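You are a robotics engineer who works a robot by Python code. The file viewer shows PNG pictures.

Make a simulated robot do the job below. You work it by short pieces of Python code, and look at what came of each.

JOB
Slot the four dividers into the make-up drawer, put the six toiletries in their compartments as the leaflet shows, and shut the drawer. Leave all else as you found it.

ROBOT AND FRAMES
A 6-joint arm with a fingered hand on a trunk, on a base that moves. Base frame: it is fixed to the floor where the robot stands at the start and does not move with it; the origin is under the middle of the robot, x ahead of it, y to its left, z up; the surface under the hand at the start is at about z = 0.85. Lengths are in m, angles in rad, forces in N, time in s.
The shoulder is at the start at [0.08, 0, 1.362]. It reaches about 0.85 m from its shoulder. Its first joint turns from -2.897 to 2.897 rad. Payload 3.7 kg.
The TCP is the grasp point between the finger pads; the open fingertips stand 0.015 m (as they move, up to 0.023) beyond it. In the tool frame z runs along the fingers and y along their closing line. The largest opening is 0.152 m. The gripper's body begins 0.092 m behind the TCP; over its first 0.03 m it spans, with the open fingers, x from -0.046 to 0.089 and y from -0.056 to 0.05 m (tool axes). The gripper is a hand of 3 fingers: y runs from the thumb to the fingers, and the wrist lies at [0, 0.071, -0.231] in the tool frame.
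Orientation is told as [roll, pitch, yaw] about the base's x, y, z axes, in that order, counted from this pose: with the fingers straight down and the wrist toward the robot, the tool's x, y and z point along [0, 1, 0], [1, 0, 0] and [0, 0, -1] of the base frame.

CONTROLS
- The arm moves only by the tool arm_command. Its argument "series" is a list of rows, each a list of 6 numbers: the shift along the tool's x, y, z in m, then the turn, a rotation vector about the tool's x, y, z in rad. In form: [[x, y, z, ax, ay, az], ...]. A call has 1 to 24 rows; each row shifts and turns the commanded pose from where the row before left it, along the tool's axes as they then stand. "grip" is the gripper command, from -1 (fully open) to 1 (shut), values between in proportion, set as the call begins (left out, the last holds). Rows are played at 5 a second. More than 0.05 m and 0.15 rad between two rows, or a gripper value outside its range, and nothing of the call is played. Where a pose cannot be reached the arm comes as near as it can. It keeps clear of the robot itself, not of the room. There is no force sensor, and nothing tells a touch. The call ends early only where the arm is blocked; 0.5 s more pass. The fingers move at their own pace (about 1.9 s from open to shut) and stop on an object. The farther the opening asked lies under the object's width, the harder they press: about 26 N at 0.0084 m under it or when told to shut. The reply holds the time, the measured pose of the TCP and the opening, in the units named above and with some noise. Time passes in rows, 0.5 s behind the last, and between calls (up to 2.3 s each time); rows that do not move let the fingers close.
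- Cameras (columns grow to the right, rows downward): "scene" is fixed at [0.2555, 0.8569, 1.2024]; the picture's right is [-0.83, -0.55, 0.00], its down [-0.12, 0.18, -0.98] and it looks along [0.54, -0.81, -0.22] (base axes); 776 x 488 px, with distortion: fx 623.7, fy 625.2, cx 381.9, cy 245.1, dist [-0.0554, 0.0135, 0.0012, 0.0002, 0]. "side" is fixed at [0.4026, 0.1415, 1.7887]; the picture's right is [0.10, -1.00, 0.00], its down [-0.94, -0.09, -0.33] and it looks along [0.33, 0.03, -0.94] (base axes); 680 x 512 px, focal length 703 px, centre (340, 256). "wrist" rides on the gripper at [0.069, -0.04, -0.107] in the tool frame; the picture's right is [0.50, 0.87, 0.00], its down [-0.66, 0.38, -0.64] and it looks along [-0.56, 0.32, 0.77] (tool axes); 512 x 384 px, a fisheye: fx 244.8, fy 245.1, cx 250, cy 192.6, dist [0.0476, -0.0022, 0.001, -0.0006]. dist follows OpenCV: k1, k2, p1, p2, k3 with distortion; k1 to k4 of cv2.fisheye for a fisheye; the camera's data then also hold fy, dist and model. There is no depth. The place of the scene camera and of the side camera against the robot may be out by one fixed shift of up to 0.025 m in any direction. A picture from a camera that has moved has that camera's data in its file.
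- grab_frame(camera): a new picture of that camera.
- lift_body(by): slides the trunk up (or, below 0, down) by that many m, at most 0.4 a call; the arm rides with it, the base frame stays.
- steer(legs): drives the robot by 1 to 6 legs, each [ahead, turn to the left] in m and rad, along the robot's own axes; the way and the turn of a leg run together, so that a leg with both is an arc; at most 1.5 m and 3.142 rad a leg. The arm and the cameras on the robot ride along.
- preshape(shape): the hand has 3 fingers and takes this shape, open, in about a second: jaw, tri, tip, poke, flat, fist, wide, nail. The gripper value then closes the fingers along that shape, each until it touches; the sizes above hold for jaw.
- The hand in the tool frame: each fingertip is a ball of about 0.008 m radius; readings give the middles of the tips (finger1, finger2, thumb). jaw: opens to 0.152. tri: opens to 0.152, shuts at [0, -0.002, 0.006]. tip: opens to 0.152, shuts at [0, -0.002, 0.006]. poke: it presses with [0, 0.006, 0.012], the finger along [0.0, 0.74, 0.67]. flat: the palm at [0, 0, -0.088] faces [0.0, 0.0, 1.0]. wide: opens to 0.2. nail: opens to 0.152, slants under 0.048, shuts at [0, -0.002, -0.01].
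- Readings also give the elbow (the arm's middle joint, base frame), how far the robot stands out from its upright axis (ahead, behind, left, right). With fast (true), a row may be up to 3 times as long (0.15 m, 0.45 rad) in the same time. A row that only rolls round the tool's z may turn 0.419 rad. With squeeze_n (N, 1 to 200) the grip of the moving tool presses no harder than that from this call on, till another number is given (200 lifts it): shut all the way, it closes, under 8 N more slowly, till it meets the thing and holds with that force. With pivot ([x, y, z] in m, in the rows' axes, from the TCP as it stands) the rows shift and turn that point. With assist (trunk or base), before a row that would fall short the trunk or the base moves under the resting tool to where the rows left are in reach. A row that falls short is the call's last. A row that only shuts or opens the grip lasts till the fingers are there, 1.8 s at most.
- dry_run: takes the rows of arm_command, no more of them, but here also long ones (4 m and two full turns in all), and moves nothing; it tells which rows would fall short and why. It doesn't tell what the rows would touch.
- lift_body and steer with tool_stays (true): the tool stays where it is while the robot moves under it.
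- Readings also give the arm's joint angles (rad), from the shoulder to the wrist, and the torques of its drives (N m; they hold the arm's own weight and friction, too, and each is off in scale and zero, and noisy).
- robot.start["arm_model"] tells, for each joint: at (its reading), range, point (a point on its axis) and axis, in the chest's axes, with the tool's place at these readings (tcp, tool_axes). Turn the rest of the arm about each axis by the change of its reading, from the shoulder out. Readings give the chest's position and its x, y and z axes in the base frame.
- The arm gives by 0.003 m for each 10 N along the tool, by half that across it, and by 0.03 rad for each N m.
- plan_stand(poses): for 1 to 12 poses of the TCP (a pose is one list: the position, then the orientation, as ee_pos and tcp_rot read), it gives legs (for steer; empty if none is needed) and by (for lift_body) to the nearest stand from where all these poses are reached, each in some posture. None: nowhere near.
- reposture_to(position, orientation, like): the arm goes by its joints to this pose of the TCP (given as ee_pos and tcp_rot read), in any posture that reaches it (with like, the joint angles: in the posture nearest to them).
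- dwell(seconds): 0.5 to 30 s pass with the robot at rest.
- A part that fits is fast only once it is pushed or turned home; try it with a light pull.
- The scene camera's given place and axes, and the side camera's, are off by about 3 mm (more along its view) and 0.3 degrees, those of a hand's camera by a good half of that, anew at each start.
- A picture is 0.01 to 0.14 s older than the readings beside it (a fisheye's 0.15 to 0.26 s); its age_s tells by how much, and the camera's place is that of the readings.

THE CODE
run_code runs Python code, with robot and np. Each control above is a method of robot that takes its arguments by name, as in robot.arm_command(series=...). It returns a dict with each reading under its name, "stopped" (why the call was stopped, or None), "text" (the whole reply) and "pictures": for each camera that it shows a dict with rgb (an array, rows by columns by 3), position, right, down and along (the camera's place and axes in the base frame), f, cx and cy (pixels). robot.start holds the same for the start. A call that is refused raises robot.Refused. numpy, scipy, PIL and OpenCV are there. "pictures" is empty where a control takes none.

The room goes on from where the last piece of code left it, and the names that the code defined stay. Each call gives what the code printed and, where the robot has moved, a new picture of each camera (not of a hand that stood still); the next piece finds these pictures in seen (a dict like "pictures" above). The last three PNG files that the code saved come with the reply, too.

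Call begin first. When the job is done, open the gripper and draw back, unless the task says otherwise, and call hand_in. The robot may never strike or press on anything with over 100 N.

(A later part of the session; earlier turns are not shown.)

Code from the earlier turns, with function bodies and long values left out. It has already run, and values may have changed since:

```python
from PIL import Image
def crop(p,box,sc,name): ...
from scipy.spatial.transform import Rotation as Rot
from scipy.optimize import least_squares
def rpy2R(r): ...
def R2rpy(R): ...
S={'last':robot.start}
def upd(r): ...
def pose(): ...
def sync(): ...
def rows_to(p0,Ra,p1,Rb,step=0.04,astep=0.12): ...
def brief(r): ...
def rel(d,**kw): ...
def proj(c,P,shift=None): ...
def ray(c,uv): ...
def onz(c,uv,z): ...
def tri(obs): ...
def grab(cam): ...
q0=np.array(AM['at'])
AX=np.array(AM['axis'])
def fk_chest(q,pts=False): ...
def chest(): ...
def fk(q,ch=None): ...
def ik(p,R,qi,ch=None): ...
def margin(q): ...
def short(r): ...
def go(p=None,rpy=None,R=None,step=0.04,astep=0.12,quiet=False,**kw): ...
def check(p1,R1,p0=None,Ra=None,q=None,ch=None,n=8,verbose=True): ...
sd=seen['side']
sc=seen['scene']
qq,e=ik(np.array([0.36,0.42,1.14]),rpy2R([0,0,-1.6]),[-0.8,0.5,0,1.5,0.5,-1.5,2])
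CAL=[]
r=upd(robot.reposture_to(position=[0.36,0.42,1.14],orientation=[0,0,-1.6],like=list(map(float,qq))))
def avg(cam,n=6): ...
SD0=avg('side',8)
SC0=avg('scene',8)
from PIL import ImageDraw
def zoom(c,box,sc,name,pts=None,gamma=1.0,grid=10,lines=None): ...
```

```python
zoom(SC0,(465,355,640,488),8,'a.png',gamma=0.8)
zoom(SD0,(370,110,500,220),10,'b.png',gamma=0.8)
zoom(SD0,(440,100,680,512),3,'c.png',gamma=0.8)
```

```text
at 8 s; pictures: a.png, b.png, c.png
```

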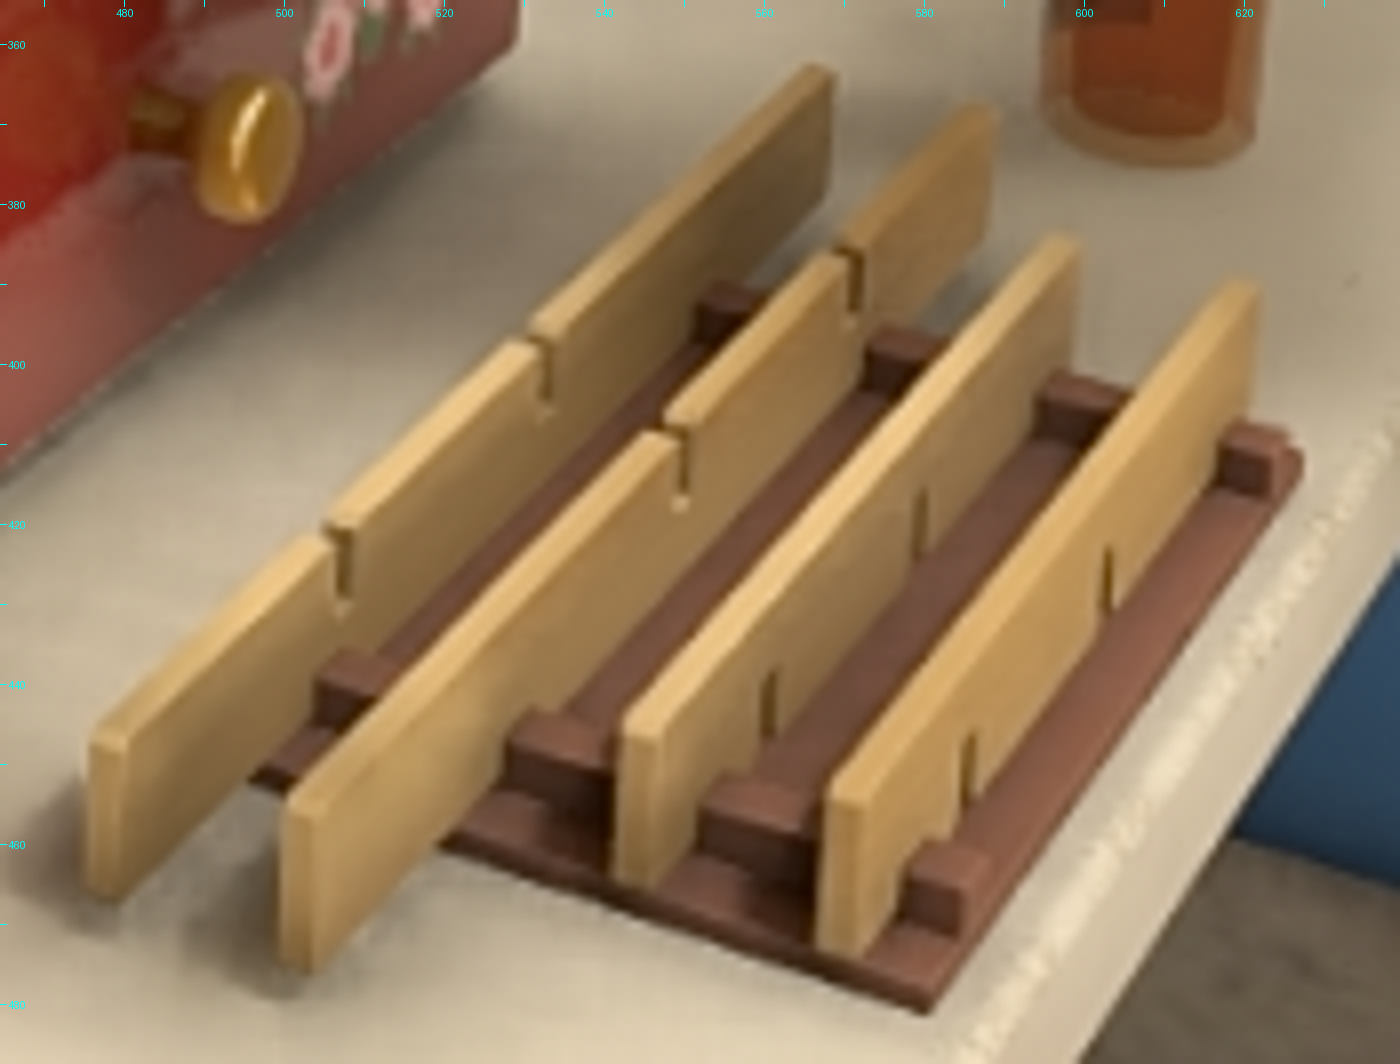

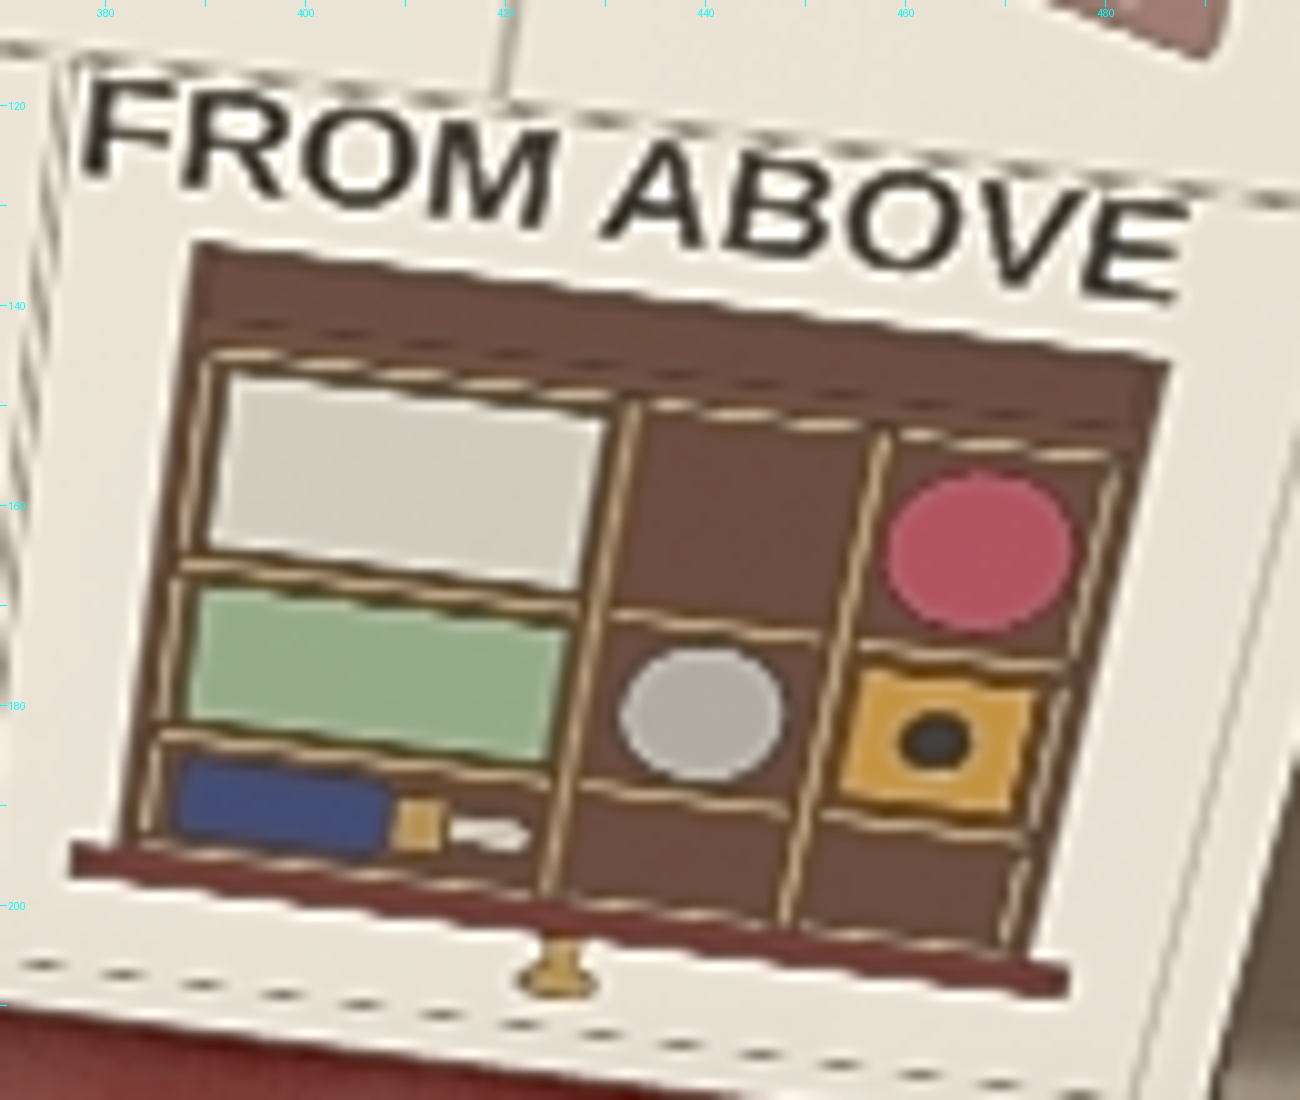

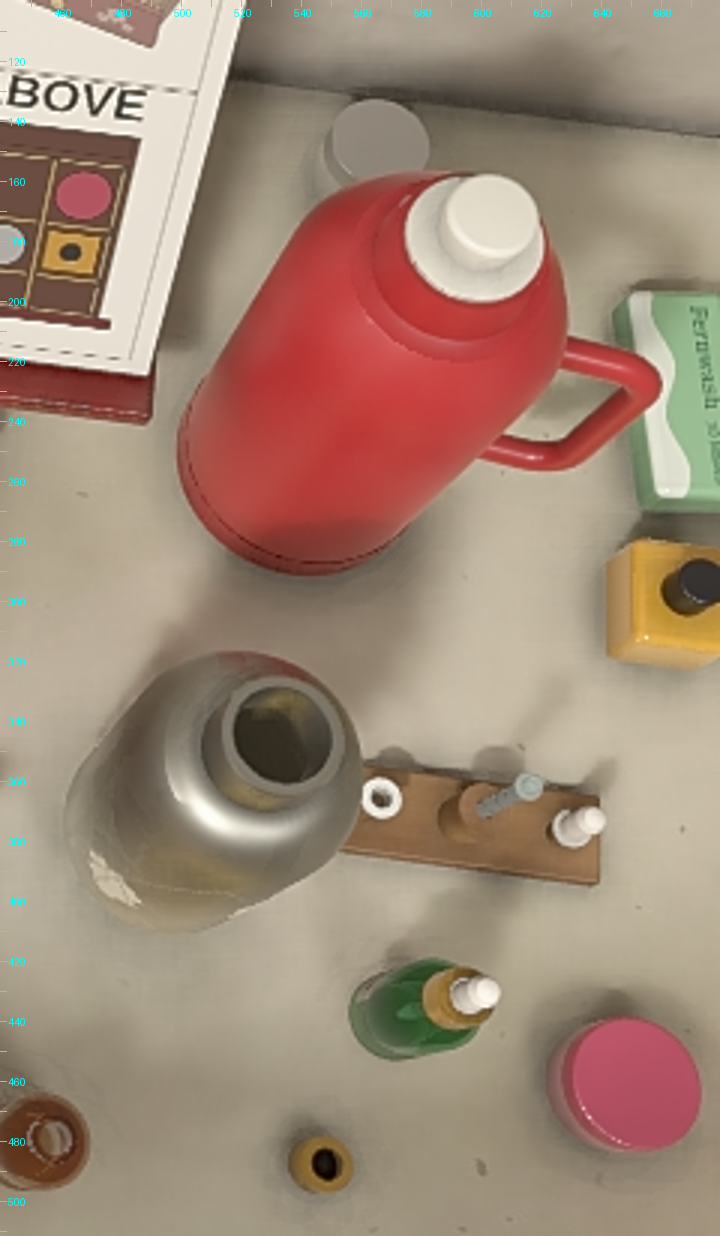

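```python
def tips(r):
    p=np.array(r['ee_pos']);R=rpy2R(r['tcp_rot']);return p+np.array(r['fingertips'])@R.T
def tile(ims,cols,name):
    w=max(i.width for i in ims);h=max(i.height for i in ims);rows=(len(ims)+cols-1)//cols
    o=Image.new('RGB',(w*cols,h*rows))
    for k,i in enumerate(ims): o.paste(i,((k%cols)*w,(k//cols)*h))
    o.save(name)
ims=[]
for pics,r in CAL:
    T=tips(r)
    for cam in('scene','side'):
        uv=proj(pics[cam],T);print(cam,uv.round(1).tolist())
        for u in uv:
            if 0<u[0]<pics[cam]['rgb'].shape[1] and 0<u[1]<pics[cam]['rgb'].shape[0]:
                ims.append(zoom(pics[cam],(u[0]-35,u[1]-30,u[0]+35,u[1]+50),5,None,pts=[u],gamma=0.7))
tile(ims,4,'a.png')
rs=[robot.grab_frame(camera='wrist') for i in range(10)]
print(rs[0].keys())
print(np.std([r['ee_pos'] for r in rs],0),np.mean([r['ee_pos'] for r in rs],0),np.std([r['tcp_rot'] for r in rs],0),np.mean([r['tcp_rot'] for r in rs],0),[r['time_s'] for r in rs])
```

```text
scene [[394.2, 193.0], [473.3, 175.6], [578.3, 195.0]]
side [[41.9, 336.0], [194.1, 350.4], [89.2, 482.9]]
scene [[530.2, 191.1], [732.2, 209.0], [564.7, 225.4]]
side [[84.2, 440.4], [41.7, 619.6], [-77.1, 507.0]]
dict_keys(['stopped', 'text', 'taken', 'pictures'])
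Traceback (most recent call last):
  File "code9", line 20, in <module>
    print(np.std([r['ee_pos'] for r in rs],0),np.mean([r['ee_pos'] for r in rs],0),np.std([r['tcp_rot'] for r in rs],0),np.mean([r['tcp_rot'] for r in rs],0),[r['time_s'] for r in rs])
                  ~^^^^^^^^^^
KeyError: 'ee_pos'
at 8 s; pictures: a.png
```

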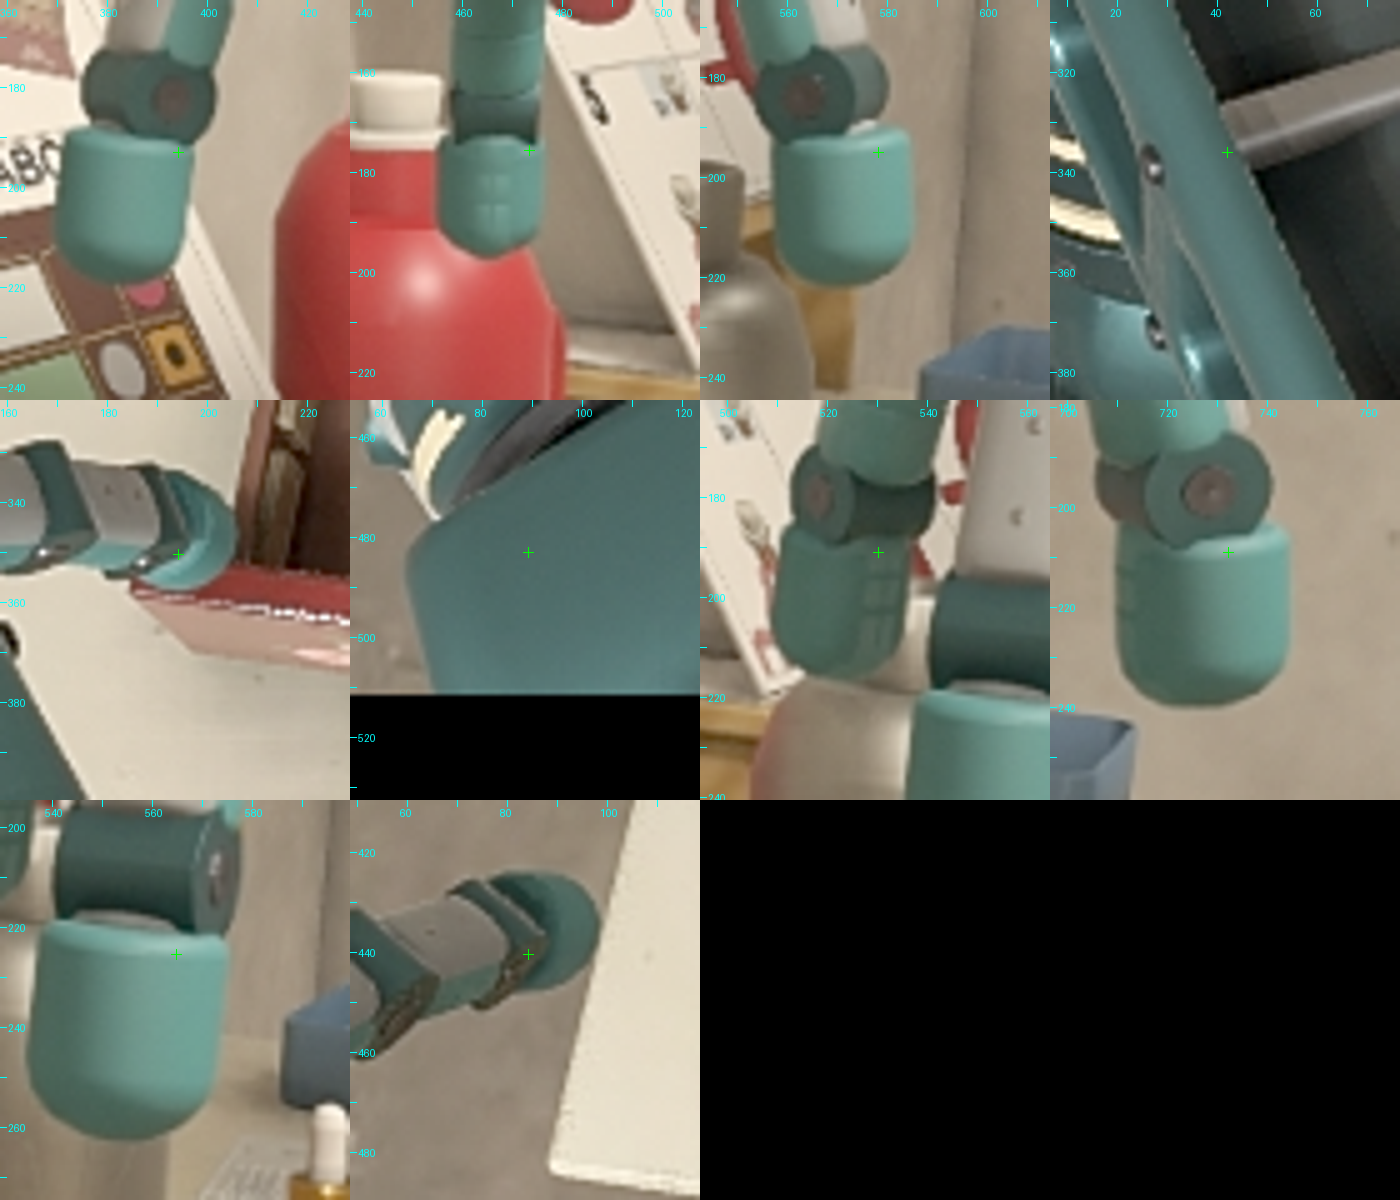

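```python
def readavg(n=5):
    rs=[upd(robot.dwell(seconds=0.5)) for i in range(n)]
    r=dict(rs[-1])
    for k in('ee_pos','fingertips','joint angles','joint torques','gripper_width'): r[k]=np.mean([x[k] for x in rs],0)
    Rm=Rot.from_matrix([rpy2R(x['tcp_rot']) for x in rs]).mean().as_matrix()
    r['tcp_rot']=R2rpy(Rm);r['sd']=np.std([x['ee_pos'] for x in rs],0);r['sdr']=np.std([x['tcp_rot'] for x in rs],0)
    return r
r=readavg(10);print(r['ee_pos'],r['tcp_rot'],r['sd'],r['sdr'])
print(rs[0]['text'],[x['pictures']['wrist']['position'] for x in rs[:4]])
def grip(g,n=1,**kw):
    r=upd(robot.arm_command(series=[[0,0,0,0,0,0]]*n,grip=g,**kw));print('w',r['gripper_width'],r['fingertips'],r['stopped']);return r
for g in (0,0.5,0.7): grip(g)
```

```text
[0.3611 0.4202 1.1396] [ 0.002 -0.001 -1.598] [0. 0. 0.] [0. 0. 0.]
taken [array([0.4293, 0.4574, 1.2474]), array([0.4293, 0.4574, 1.2474]), array([0.4293, 0.4574, 1.2474]), array([0.4293, 0.4574, 1.2474])]
w 0.0752 [[0.0409, 0.0228, 0.0066], [-0.0395, 0.0238, 0.0064], [-0.0003, -0.047, 0.0073]] None
w 0.0353 [[0.0201, 0.0115, 0.0051], [-0.0199, 0.011, 0.0055], [0.0003, -0.0247, 0.0049]] None
w 0.0232 [[0.0131, 0.0067, 0.0042], [-0.013, 0.0071, 0.0043], [-0.0009, -0.0167, 0.0043]] None
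at 18 s; pictures: scene, wrist, side
```

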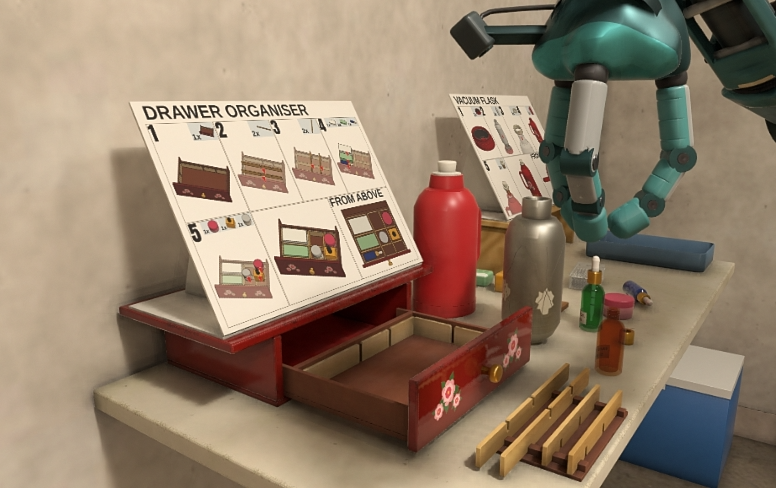

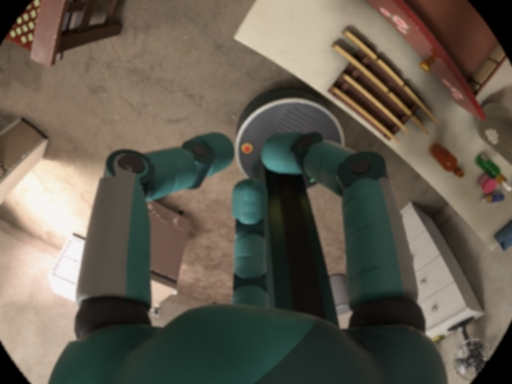

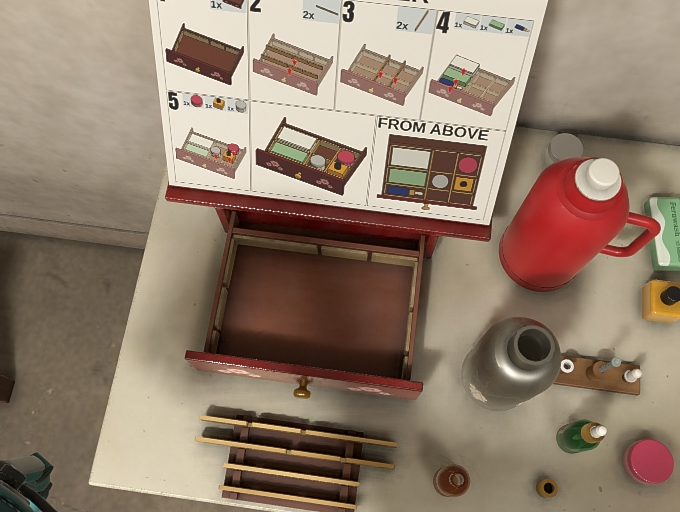

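```python
ims=[]
def snap(): 
    c=grab('scene');ims.append(zoom(c,(520,90,720,270),2.5,None,gamma=0.7,grid=0));return c
snap()
grip(0.85);snap()
for sh in('tip','tri','nail'):
    r=upd(robot.preshape(shape=sh));print(sh,r['gripper_width'],r['fingertips'])
    grip(0.7);snap()
grip(0.85);snap()
tile(ims,3,'a.png')
```

```text
w 0.0107 [[0.0126, 0.0064, 0.0056], [-0.0121, 0.0075, 0.0056], [0.0004, -0.0141, 0.0052]] None
tip 0.145 [[0.0719, 0.0421, 0.0069], [-0.0723, 0.0418, 0.0071], [-0.0004, -0.084, 0.0071]]
w 0.0212 [[0.0079, 0.0033, 0.0025], [-0.0075, 0.0052, 0.0025], [0.0004, -0.0133, 0.0035]] None
tri 0.1411 [[0.0728, 0.0411, 0.007], [-0.0719, 0.0427, 0.0066], [-0.0002, -0.084, 0.0061]]
w 0.0234 [[0.0142, 0.0085, 0.0039], [-0.0145, 0.0089, 0.0058], [0.0, -0.0211, 0.0065]] None
nail 0.1444 [[0.0725, 0.0411, 0.0065], [-0.072, 0.0414, 0.0071], [0.0, -0.0852, 0.0065]]
w 0.0241 [[0.0164, 0.0098, -0.0098], [-0.0156, 0.0091, -0.01], [0.0001, -0.0213, -0.0107]] None
w 0.0117 [[0.0109, 0.0065, -0.0098], [-0.011, 0.0056, -0.0103], [-0.0006, -0.0153, -0.0103]] None
at 31 s; pictures: scene, wrist, side, a.png
```

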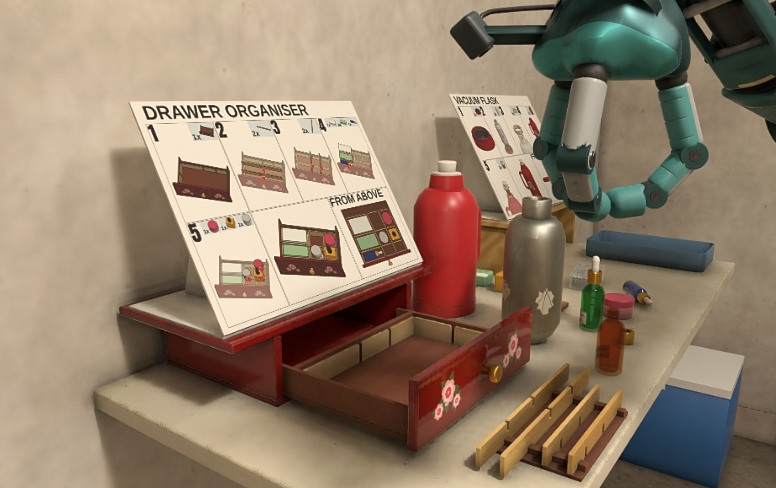

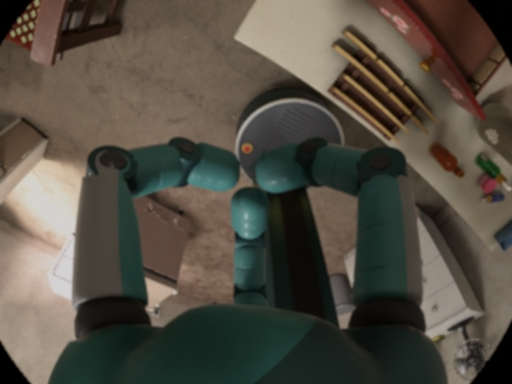

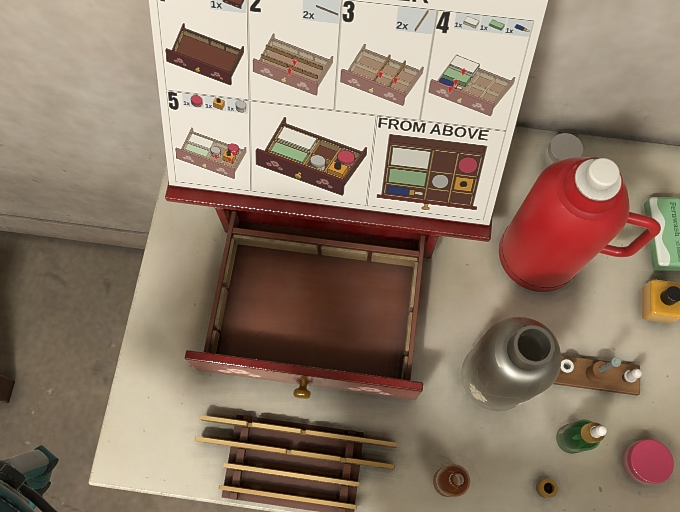

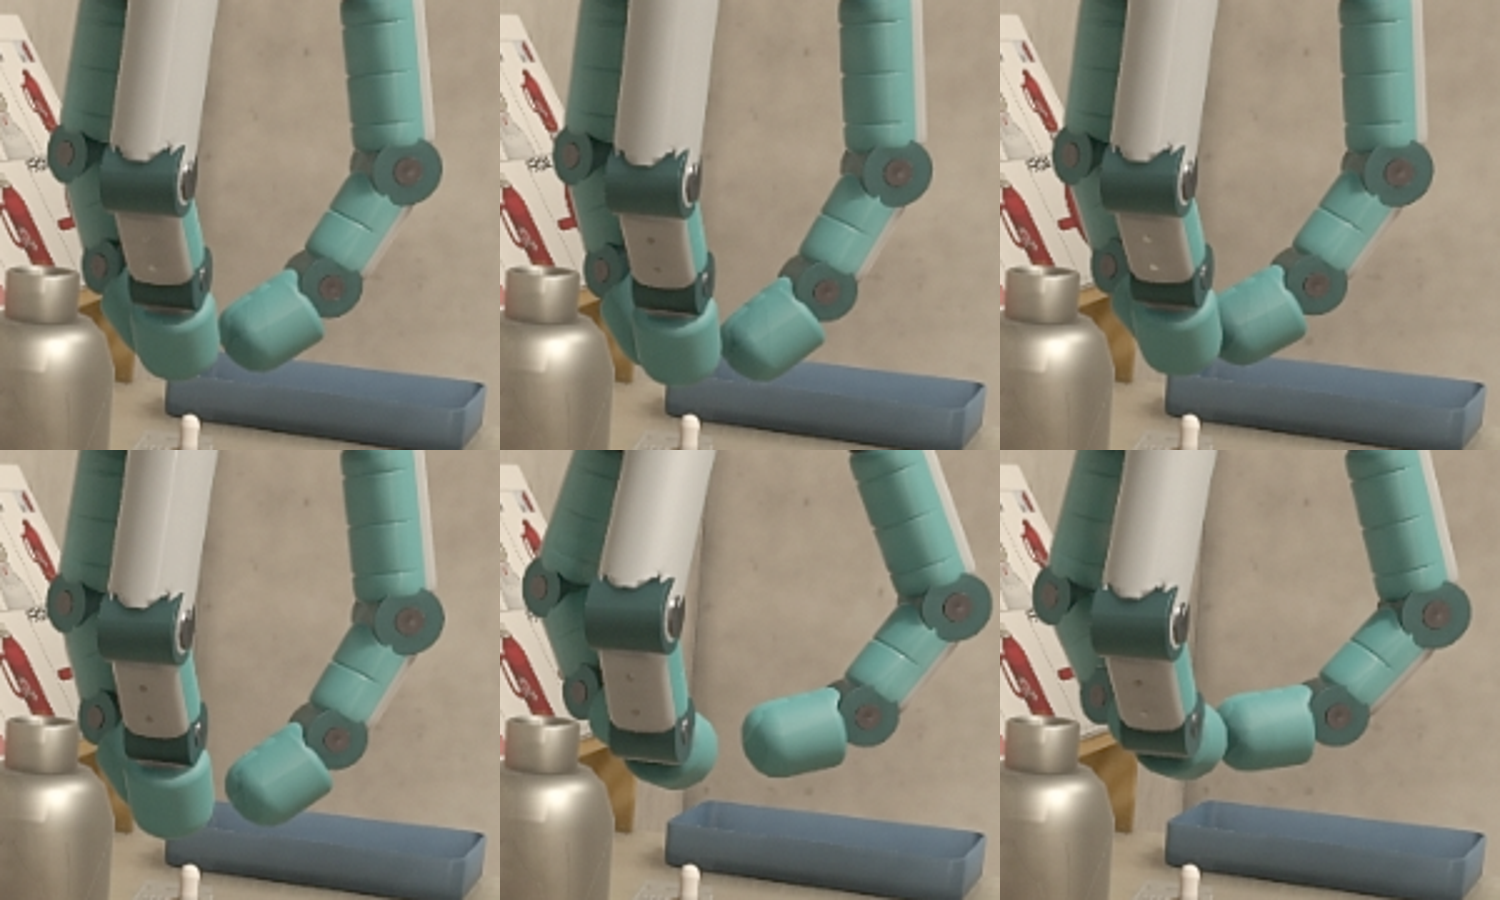

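```python
r=upd(robot.preshape(shape='jaw'))
def Z(o,s): return lambda X,Y:np.array([o[0]+X/s-0.5,o[1]+Y/s-0.5])
a=Z((180,200),5);c=Z((270,290),5);b=Z((185,400),6);e=Z((465,355),8)
FE={'fpTLf':(a(26,790),c(745,452)),'fpTLb':(a(33,752),c(694,443)),'fpTRb':(a(1213,913),c(1283,81)),'fpTRf':(a(1213,955),c(1312,90)),
'fpBLf':(a(90,853),c(735,812)),'fpBRf':(a(1177,998),c(1298,352)),
'Atop':(a(695,226),c(453,263)),'Abot':(a(698,274),c(454,360)),'Btop':(a(950,259),c(597,190)),'Bbot':(a(944,306),c(599,285)),
'floorBR':(a(1162,335),c(716,224)),'RBtop':(a(1157,556),c(915,175)),'wallR':(a(1216,177),c(637,91)),
'L1l':(b(85,103),e(106,740)),'L1n1':(b(385,146),e(330,530)),'L1n2':(b(709,189),e(531,335)),'L1r':(b(1275,268),e(822,66)),
'L2l':(b(60,234),e(298,803)),'L2n1':(b(622,311),e(669,425)),'L2n2':(b(947,356),e(838,251)),'L2r':(b(1260,401),e(985,103)),
'S1l':(b(229,390),e(640,728)),'S1r':(b(1047,505),e(1065,234)),'S2l':(b(204,522),e(847,793)),'S2r':(b(1027,640),e(1243,280))}
T0=tips(CAL[0][1]);T1=tips(CAL[1][1])
KN=[('scene',T0[0],(382.7,209.7)),('scene',T0[1],(465.7,189.5)),('scene',T0[2],(570.9,211.7)),('side',T0[1],(196.7,345.1)),
('scene',T1[0],(522.5,206.1)),('scene',T1[1],(726.7,227.7)),('scene',T1[2],(554.3,248.7)),('side',T1[0],(89.5,435.1))]
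NOM={k:{a_:b_ for a_,b_ in robot.start['pictures'][k].items() if a_!='rgb'} for k in('scene','side')}
def adj(c,x):
    c=dict(c);Rm=Rot.from_rotvec(x[3:6]).as_matrix()
    c['position']=np.array(c['position'])+x[:3]
    for k in('right','down','along'): c[k]=Rm@np.array(c[k])
    return c
names=list(FE)
def cams(x): return {'side':adj(NOM['side'],np.r_[x[:3]+x[3:6],x[6:9]]),'scene':adj(NOM['scene'],np.r_[x[:3]+x[9:12],x[12:15]])}
def prior(x): return np.r_[x[:3]/0.02,x[3:6]/0.003,x[6:9]/0.004,x[9:12]/0.003,x[12:15]/0.004]
def res(x):
    C=cams(x);P=x[15:].reshape(-1,3);o=[prior(x)]
    o.append(((proj(C['side'],P)-np.array([FE[n][0] for n in names]))/0.6).ravel())
    o.append(((proj(C['scene'],P)-np.array([FE[n][1] for n in names]))/0.6).ravel())
    for cam,Pk,uv in KN: o.append((proj(C[cam],Pk)[0]-uv)/1.2)
    return np.concatenate(o)
x0=np.r_[np.zeros(15),np.concatenate([tri([(NOM['side'],FE[n][0]),(NOM['scene'],FE[n][1])])[0] for n in names])]
sol=least_squares(res,x0,loss='soft_l1',x_scale=0.01);XC=sol.x[:15];C=cams(XC);print(XC)
for n in names: print(n,*tri([(C['side'],FE[n][0]),(C['scene'],FE[n][1])]))
for cam,Pk,uv in KN: print(cam,proj(C[cam],Pk)[0]-uv)
```

```text
[-0.0039 -0.0051  0.0071 -0.0019  0.0035 -0.0034  0.0045 -0.001  -0.0014  0.0017 -0.0039  0.004  -0.0025  0.0001 -0.0009]
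fpTLf [0.5436 0.3466 0.9462] [array([0.2, 0.6]), array([-0.8, -0.3])]
fpTLb [0.5541 0.3471 0.9453] [array([-0.1, -0.2]), array([0.1, 0. ])]
fpTRb [0.541  0.0581 0.9454] [array([0.1, 0.5]), array([-0.5, -0.1])]
fpTRf [0.5319 0.0576 0.9441] [array([-0. , -0.2]), array([ 0.1, -0. ])]
fpBLf [0.5434 0.3469 0.8659] [array([-0. , -0.1]), array([-0., -0.])]
fpBRf [0.5316 0.0588 0.8681] [array([0. , 0.2]), array([-0.3, -0.1])]
Atop [0.7195 0.2028 0.9011] [array([0.4, 1. ]), array([-1.1, -0.4])]
Abot [0.7172 0.2032 0.8731] [array([-0. , -0.1]), array([ 0., -0.])]
Btop [0.717  0.1338 0.9012] [array([0.2, 0.6]), array([-0.6, -0.2])]
Bbot [0.7145 0.1346 0.8725] [array([-0.1, -0.2]), array([0.1, 0. ])]
floorBR [0.7113 0.0741 0.8729] [array([-0. , -0.1]), array([ 0., -0.])]
RBtop [0.6422 0.0744 0.9021] [array([-0.4, -1.4]), array([1.2, 0.3])]
wallR [0.7461 0.0647 0.9064] [array([-0. , -0.1]), array([ 0., -0.])]
L1l [0.4821 0.3319 0.8841] [array([-0. , -0.1]), array([-0., -0.])]
L1n1 [0.4793 0.2675 0.8844] [array([-0. , -0.2]), array([ 0.1, -0. ])]
L1n2 [0.4769 0.1986 0.8851] [array([-0.1, -0.3]), array([0.2, 0. ])]
L1r [0.4718 0.0794 0.8852] [array([-0. , -0.1]), array([ 0., -0.])]
L2l [0.4555 0.3329 0.8845] [array([-0.1, -0.5]), array([0.6, 0.1])]
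L2n1 [0.4508 0.2139 0.8847] [array([-0.1, -0.3]), array([0.3, 0. ])]
L2n2 [0.4481 0.1458 0.8848] [array([-0.1, -0.3]), array([0.2, 0. ])]
L2r [0.4449 0.0807 0.8856] [array([-0.,  0.]), array([-0.1, -0. ])]
S1l [0.4273 0.2929 0.8841] [array([-0. , -0.1]), array([ 0., -0.])]
S1r [0.4206 0.1227 0.8855] [array([-0. , -0.1]), array([ 0., -0.])]
S2l [0.401  0.2941 0.8843] [array([-0.,  0.]), array([-0.2, -0.1])]
S2r [0.3941 0.1244 0.8856] [array([-0. ,  0.1]), array([-0.2, -0.1])]
scene [ 2.3258 -0.5343]
scene [ 0.6175 -0.618 ]
scene [-0.4997 -0.096 ]
side [0.3468 1.3078]
scene [-0.3715  1.2591]
scene [-2.1072  0.7674]
scene [-0.2789 -0.6923]
side [-1.0633  0.5386]
at 32 s; pictures: scene, wrist, side
```

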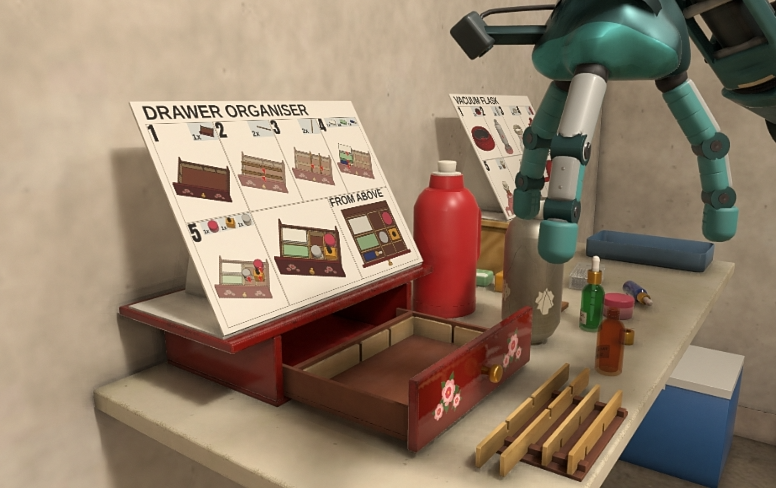

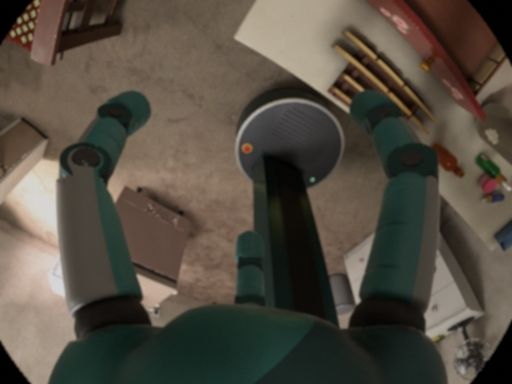

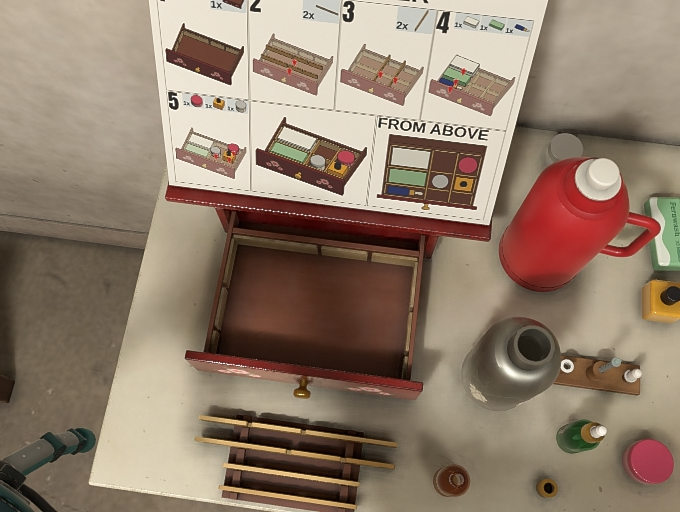

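```python
for n,uv in [('LB',a(222,430)),('LF',a(177,645)),('RB',a(1157,556)),('RF',a(1128,774))]: print(n,onz(C['side'],uv,0.901))
YD=-0.041
def chs(bx,by,h,z=1.48): return (np.array([bx,by,z]),Rot.from_euler('z',h).as_matrix())
def best_ik(P,R,ch,seeds=([0,0.7,0,0.9,0,-1.5,0],[0,0.7,0,0.9,0.5,-1.5,2],[0,0.7,0,0.9,-0.5,-1.5,-2])):
    best=None
    d=ch[1].T@(np.array(P)-ch[0]);a1=-np.arctan2(d[1],d[0]-0.08)
    for qi in seeds:
        qi=np.array(qi,float);qi[0]=a1
        qq,e=ik(np.array(P),R,qi,ch)
        if e<1e-4 and qq[3]>0.3 and (best is None or margin(qq)>margin(best)): best=qq
    return best
for bx in (0.12,0.16,0.20,0.24,0.28):
  for by in (-0.1,-0.05,0,0.05,0.1,0.2):
    o=[best_ik([0.647,0.2,z],rpy2R([0,0,YD]),chs(bx,by,0),seeds=([0,0.7,0,0.9,0,-1.5,0],)) for z in (0.903,0.92,0.94)]
    if any(x is not None for x in o): print(bx,by,[None if x is None else (round(x[3],2),round(x[5],2)) for x in o])
```

```text
LB [0.6522 0.3223 0.901 ]
LF [0.5934 0.3253 0.901 ]
RB [0.6408 0.0737 0.901 ]
RF [0.5826 0.0776 0.901 ]
0.12 0.2 [None, None, (np.float64(0.46), np.float64(-1.99))]
0.16 0 [None, None, (np.float64(0.49), np.float64(-1.94))]
0.16 0.05 [None, (np.float64(0.57), np.float64(-1.97)), None]
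0.16 0.1 [(np.float64(0.58), np.float64(-1.96)), None, None]
0.2 -0.05 [None, (np.float64(0.52), np.float64(-1.88)), None]
0.2 0 [(np.float64(0.69), np.float64(-1.96)), None, None]
0.24 -0.1 [(np.float64(0.38), np.float64(-1.74)), (np.float64(0.62), np.float64(-1.88)), (np.float64(0.78), np.float64(-1.99))]
0.24 -0.05 [(np.float64(0.81), np.float64(-1.97)), None, None]
0.28 -0.1 [(np.float64(0.84), np.float64(-1.92)), (np.float64(0.94), np.float64(-2.0)), None]
at 32 s; pictures: none, as the robot has not moved
```

```python
d2r=np.radians
for tz in (1.474,1.44,1.40,1.36):
    print('trunk',tz)
    for nm,P,y in [('pickL1',[0.474,0.206],-60),('placeL1',[0.65,0.198],120),('pickL2',[0.447,0.207],180),('placeL2',[0.585,0.2],180),('pickS',[0.42,0.208],60),('placeS',[0.635,0.17],150),('placeS',[0.635,0.17],-90)]:
        o=[best_ik(P+[z],rpy2R([0,0,YD+d2r(y)]),chs(0,0,0,tz)) for z in (0.885,0.93,1.0)]
        print('  ',nm,y,[None if x is None else x[[3,5,6]].round(2).tolist() for x in o])
```

```text
trunk 1.474
   pickL1 -60 [[0.89, -1.54, 1.34], [1.13, -1.7, 1.47], [1.38, -1.9, 1.65]]
   placeL1 120 [None, None, None]
   pickL2 180 [[1.39, -1.05, -2.36], [1.57, -1.21, -2.44], [1.78, -1.44, -2.55]]
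   placeL2 180 [[0.57, -0.67, -2.37], [0.92, -0.91, -2.52], [1.21, -1.17, -2.63]]
   pickS 60 [[0.77, -2.0, -0.42], None, None]
   placeS 150 [None, None, [0.72, -1.18, -2.05]]
   placeS -90 [None, None, None]
trunk 1.44
   pickL1 -60 [[1.08, -1.66, 1.44], [1.26, -1.8, 1.56], [1.47, -1.98, 1.73]]
   placeL1 120 [None, None, None]
   pickL2 180 [[1.53, -1.17, -2.43], [1.68, -1.32, -2.5], [1.87, -1.55, -2.6]]
   placeL2 180 [[0.85, -0.86, -2.49], [1.08, -1.04, -2.58], [1.31, -1.28, -2.67]]
   pickS 60 [None, None, None]
   placeS 150 [None, [0.38, -0.98, -1.88], [0.88, -1.3, -2.14]]
   placeS -90 [None, None, [0.57, -1.4, 1.72]]
trunk 1.4
   pickL1 -60 [[1.25, -1.78, 1.54], [1.39, -1.91, 1.66], None]
   placeL1 120 [None, None, None]
   pickL2 180 [[1.66, -1.3, -2.49], [1.8, -1.45, -2.56], [1.95, -1.68, -2.65]]
   placeL2 180 [[1.06, -1.02, -2.57], [1.22, -1.18, -2.64], [1.4, -1.4, -2.71]]
   pickS 60 [None, None, None]
   placeS 150 [None, [0.74, -1.19, -2.06], [1.01, -1.42, -2.21]]
   placeS -90 [None, None, [0.77, -1.54, 1.83]]
trunk 1.36
   pickL1 -60 [[1.38, -1.89, 1.64], [1.5, -2.0, 1.75], None]
   placeL1 120 [None, None, None]
   pickL2 180 [[1.78, -1.44, -2.55], [1.89, -1.58, -2.61], [2.02, -1.81, -2.71]]
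   placeL2 180 [[1.21, -1.17, -2.63], [1.33, -1.31, -2.68], [1.47, -1.51, -2.75]]
   pickS 60 [None, None, None]
   placeS 150 [[0.71, -1.17, -2.05], [0.91, -1.33, -2.16], [1.1, -1.52, -2.28]]
   placeS -90 [None, [0.63, -1.44, 1.75], [0.89, -1.64, 1.91]]
at 32 s; pictures: none, as the robot has not moved
```

```python
# analytic IK (elbow down)
PZ=fk_chest(np.zeros(7),pts=True)
def axes_at(q):
    R=np.eye(3);out=[]
    for i in range(7):
        out.append(R@AX[i])
        if i!=2: R=R@Rot.from_rotvec(AX[i]/np.linalg.norm(AX[i])*(q[i]-q0[i])).as_matrix()
    return np.array(out)
AZ=axes_at(np.zeros(7));print(PZ,AZ);RZ=fk_chest(np.zeros(7))[1];print(RZ)
WT=RZ.T@(PZ[5]-PZ[7]);print(WT)
sh=PZ[1];v1=(PZ[3]-sh)[[0,2]];v2=(PZ[5]-PZ[3])[[0,2]];l1=np.linalg.norm(v1);l2=np.linalg.norm(v2);a1_=np.arctan2(v1[1],v1[0]);a2_=np.arctan2(v2[1],v2[0])
def rot(ax,a):
    ax=ax/np.linalg.norm(ax);K=np.array([[0,-ax[2],ax[1]],[ax[2],0,-ax[0]],[-ax[1],ax[0],0]]);return np.eye(3)+np.sin(a)*K+(1-np.cos(a))*K@K
wrap=lambda a:(a+np.pi)%(2*np.pi)-np.pi
def aik(P,R,ch,flip=False):
    P=ch[1].T@(np.array(P)-ch[0]);R=ch[1].T@R
    w=P+R@WT-sh;q=np.zeros(7);q[0]=-np.arctan2(w[1],w[0]);h=np.hypot(w[0],w[1]);D=np.hypot(h,w[2])
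    cs=(D*D-l1*l1-l2*l2)/(2*l1*l2)
    if abs(cs)>1: return None
    be=np.arccos(cs);al=np.arctan2(w[2],h)-np.arctan2(l2*np.sin(be),l1+l2*cs)
    q[1]=wrap(al-a1_);q[3]=wrap(be-(a2_-a1_))
    R3=rot(AZ[0],q[0])@rot(AZ[1],q[1])@rot(AZ[3],q[3])
    M=R3.T@R@RZ.T
    f=AZ[4]/np.linalg.norm(AZ[4]);y=AZ[5]/np.linalg.norm(AZ[5]);zz=np.cross(f,y);B=np.c_[f,y,zz]
    off=np.arctan2(np.cross(f,AZ[6])@y,f@AZ[6])
    e_=Rot.from_matrix(B.T@M@rot(y,off)@B).as_euler('XYX')
    if not flip: e_=np.array([e_[0]+np.pi,-e_[1],e_[2]+np.pi])
    q[4]=wrap(e_[0]);q[5]=wrap(e_[1]-off);q[6]=wrap(e_[2])
    return q
print(aik(*pose(),chest()),S['last']['joint angles'])
def marg(q): return -1 if q is None else min(margin(q),(q[3]-0.4)*0.5)
def opm(P,y,zs,bx,by,h=0):
    best=(-2,0)
    for tz in np.arange(1.475,1.25,-0.02):
        m=min(marg(aik(list(P)+[z],rpy2R([0,0,YD+d2r(y)]),chs(bx,by,h,tz))) for z in zs)
        if m>best[0]: best=(round(m,2),round(tz,2))
    return best
OPS=[('pL1',[0.474,0.206],-60,(0.885,0.93)),('dL1',[0.65,0.198],120,(0.9,0.96)),('pL2',[0.447,0.207],180,(0.885,0.93)),('dL2',[0.585,0.2],180,(0.9,0.98)),('pS',[0.42,0.208],180,(0.885,0.93)),('pS',[0.42,0.208],-60,(0.885,0.93)),('dS',[0.635,0.17],-90,(0.9,0.98)),('dS',[0.635,0.17],150,(0.9,0.98))]
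for bx in (0.04,0.08,0.12,0.16):
  for by in (0,0.06,0.12,0.2):
    print(bx,by,' '.join('%s%d:%.2f@%.2f'%(n,y,*opm(P,y,zs,bx,by)) for n,P,y,zs in OPS))
```

```text
[[ 0.0799 -0.0002  0.0983]
 [ 0.0799 -0.0002  0.0001]
 [ 0.0799 -0.0002 -0.1024]
 [ 0.1149 -0.0001 -0.3413]
 [ 0.0798 -0.0001 -0.425 ]
 [ 0.0799 -0.0001 -0.603 ]
 [ 0.0798 -0.0001 -0.6731]
 [ 0.1739 -0.     -0.8252]] [[ 0.      0.0001 -1.    ]
 [-0.0001 -1.     -0.0001]
 [ 0.      0.      0.    ]
 [-0.0001 -1.     -0.0001]
 [ 0.      0.0002 -1.    ]
 [-0.0002 -1.     -0.0001]
 [-0.      0.0001 -1.    ]]
[[ 0.0001  0.766   0.6428]
 [ 1.     -0.0001  0.    ]
 [ 0.0001  0.6428 -0.766 ]]
[-0.      0.0708 -0.2306]
[-0.899   0.6347  0.      1.6751  0.3986 -1.7076  2.6752] [-0.899, 0.634, 0.0, 1.682, 0.398, -1.714, 2.679]
0.04 0 pL1-60:0.27@1.48 dL1120:0.17@1.30 pL2180:0.58@1.46 dL2180:0.36@1.46 pS180:0.62@1.46 pS-60:0.25@1.48 dS-90:0.27@1.36 dS150:0.36@1.36
0.04 0.06 pL1-60:0.15@1.48 dL1120:0.23@1.34 pL2180:0.46@1.48 dL2180:0.26@1.48 pS180:0.50@1.48 pS-60:0.13@1.48 dS-90:0.23@1.40 dS150:0.41@1.38
0.04 0.12 pL1-60:0.05@1.48 dL1120:0.29@1.36 pL2180:0.26@1.48 dL2180:0.11@1.48 pS180:0.30@1.48 pS-60:0.01@1.48 dS-90:0.20@1.40 dS150:0.45@1.38
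0.04 0.2 pL1-60:-0.07@1.48 dL1120:0.34@1.36 pL2180:-0.05@1.48 dL2180:-0.09@1.48 pS180:-0.04@1.48 pS-60:-0.13@1.48 dS-90:0.13@1.40 dS150:0.40@1.42
0.08 0 pL1-60:0.25@1.48 dL1120:0.21@1.38 pL2180:0.63@1.46 dL2180:0.42@1.48 pS180:0.64@1.48 pS-60:0.26@1.48 dS-90:0.32@1.42 dS150:0.40@1.40
0.08 0.06 pL1-60:0.13@1.48 dL1120:0.26@1.40 pL2180:0.53@1.48 dL2180:0.28@1.48 pS180:0.59@1.48 pS-60:0.13@1.48 dS-90:0.28@1.44 dS150:0.45@1.42
0.08 0.12 pL1-60:0.02@1.48 dL1120:0.33@1.42 pL2180:0.32@1.48 dL2180:0.13@1.48 pS180:0.38@1.48 pS-60:0.00@1.48 dS-90:0.26@1.46 dS150:0.49@1.42
0.08 0.2 pL1-60:-0.12@1.48 dL1120:0.39@1.42 pL2180:-0.04@1.48 dL2180:-0.09@1.48 pS180:-0.03@1.48 pS-60:-0.16@1.48 dS-90:0.17@1.46 dS150:0.42@1.46
0.12 0 pL1-60:0.25@1.48 dL1120:0.23@1.44 pL2180:0.64@1.48 dL2180:0.45@1.48 pS180:0.59@1.48 pS-60:0.28@1.48 dS-90:0.36@1.46 dS150:0.42@1.44
0.12 0.06 pL1-60:0.13@1.48 dL1120:0.29@1.46 pL2180:0.57@1.48 dL2180:0.31@1.48 pS180:0.52@1.48 pS-60:0.15@1.48 dS-90:0.32@1.48 dS150:0.47@1.46
0.12 0.12 pL1-60:0.00@1.48 dL1120:0.35@1.46 pL2180:0.41@1.48 dL2180:0.14@1.48 pS180:0.43@1.48 pS-60:0.01@1.48 dS-90:0.23@1.48 dS150:0.52@1.46
0.12 0.2 pL1-60:-0.16@1.48 dL1120:0.43@1.46 pL2180:-0.03@1.48 dL2180:-0.09@1.48 pS180:-0.01@1.48 pS-60:-0.19@1.48 dS-90:0.14@1.48 dS150:0.42@1.48
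0.16 0 pL1-60:0.27@1.48 dL1120:0.25@1.48 pL2180:0.57@1.48 dL2180:0.49@1.48 pS180:0.52@1.48 pS-60:0.33@1.48 dS-90:0.38@1.48 dS150:0.45@1.48
0.16 0.06 pL1-60:0.14@1.48 dL1120:0.28@1.48 pL2180:0.49@1.48 dL2180:0.34@1.48 pS180:0.46@1.48 pS-60:0.19@1.48 dS-90:0.28@1.48 dS150:0.50@1.48
0.16 0.12 pL1-60:-0.00@1.48 dL1120:0.33@1.48 pL2180:0.41@1.48 dL2180:0.17@1.48 pS180:0.37@1.48 pS-60:0.03@1.48 dS-90:0.18@1.48 dS150:0.55@1.48
0.16 0.2 pL1-60:-0.18@1.48 dL1120:0.43@1.48 pL2180:-0.01@1.48 dL2180:-0.09@1.48 pS180:0.03@1.48 pS-60:-0.20@1.48 dS-90:0.07@1.48 dS150:0.41@1.48
at 32 s; pictures: none, as the robot has not moved
```

```python
r=upd(robot.steer(legs=[[0.10,0]]));sync();print(r['text'])
def pathm(p1,R1,p0=None,Ra=None,ch=None,n=10,verbose=True):
    p0=S['cp'] if p0 is None else np.array(p0,float);Ra=S['cR'] if Ra is None else Ra
    rv=Rot.from_matrix(Ra.T@R1).as_rotvec();qs=[]
    for t in np.linspace(0,1,n+1):
        qs.append(aik(p0+t*(np.array(p1)-p0),Ra@Rot.from_rotvec(t*rv).as_matrix(),ch or chest()))
    m=min(marg(q) for q in qs)
    if m>-1 and np.abs(np.diff(qs,axis=0)).max()>2: m=-2
    if verbose: print('path margin %.2f'%m,qs[-1])
    return m
RP=rpy2R([0,0,YD-d2r(60)])
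pathm([0.474,0.3,1.02],rpy2R([0,0,-1.6]));pathm([0.474,0.206,0.96],RP,[0.474,0.3,1.02],rpy2R([0,0,-1.6]))
```

```text
time_s: 33.8
ee_pos: [0.4603, 0.4187, 1.1408]
tcp_rot: [0.002, -0.003, -1.602]
gripper_width: 0.1519
shape: jaw
fingertips: [[0.0729, 0.0419, 0.0061], [-0.073, 0.0421, 0.0059], [-0.0001, -0.084, 0.0058]]
joint angles: [-0.899, 0.634, 0.0, 1.682, 0.398, -1.714, 2.679]
joint torques: [-3.06, 12.9, 0.24, 6.26, 0.53, 0.22, 0.03]
elbow: [0.3215, 0.1776, 1.2196]
trunk travel left (down, up): [-0.834, 0.006]
robot x, y, heading: [0.1014, 0.0006, -0.004]
stands out: [0.456, 0.268, 0.514, 0.304]
chest position: [0.0986, 0.0005, 1.4728]
chest axes: [[1.0, -0.0017, 0.0005], [0.0017, 1.0, -0.0002], [-0.0005, 0.0002, 1.0]]
path margin 0.29 [-0.6648  0.2751  0.      1.8031  0.518  -1.5846  2.4039]
path margin 0.16 [-0.413   0.1877  0.      1.6925  0.7309 -1.8516  1.7213]
at 34 s; pictures: scene, wrist, side
```

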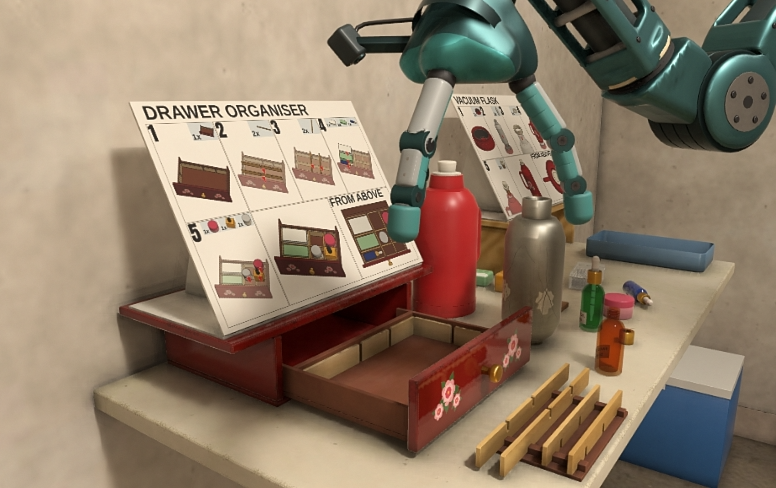

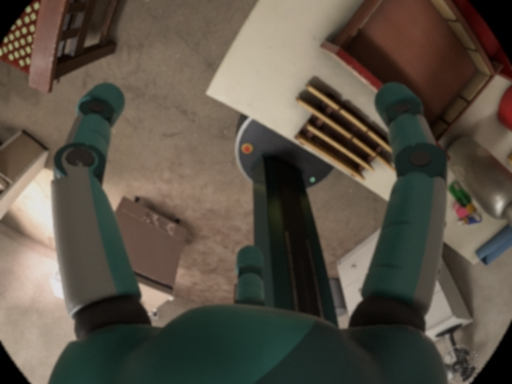

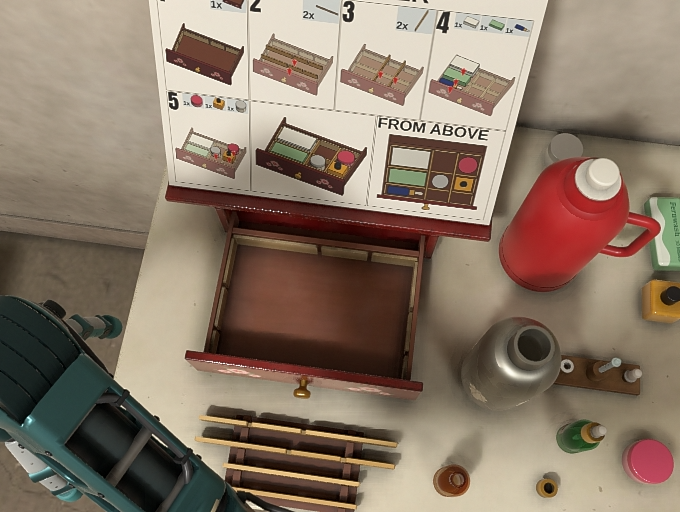

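```python
CAL.append((dict(seen),S['last']))
grip(0.78)
go([0.47,0.3,1.02],[0,0,-1.6])
r=go([0.474,0.233,0.96],R=RP);print(r['fingertips'])
r=upd(robot.dwell(seconds=0.5));brief(r)
```

```text
w 0.0158 [[0.014, 0.0079, 0.0066], [-0.0145, 0.0082, 0.0056], [0.0001, -0.0167, 0.006]] None
t 38.4 pos [0.4696, 0.2998, 1.0191] rot [0.002, -0.001, -1.602] w 0.0158 stop None q [-0.675, 0.264, 0.0, 1.815, 0.511, -1.58, 2.41]
t 40.0 pos [0.4726, 0.234, 0.9589] rot [-0.001, 0.004, -1.089] w 0.0158 stop None q [-0.482, 0.218, 0.0, 1.642, 0.723, -1.792, 1.759]
[[0.014, 0.0079, 0.0066], [-0.0145, 0.0082, 0.0056], [0.0001, -0.0167, 0.006]]
t 40.5 pos [0.4727, 0.2343, 0.959] rot [-0.001, 0.006, -1.089] w 0.0158 stop None q [-0.482, 0.22, 0.0, 1.641, 0.724, -1.792, 1.761]
at 40 s; pictures: scene, wrist, side
```

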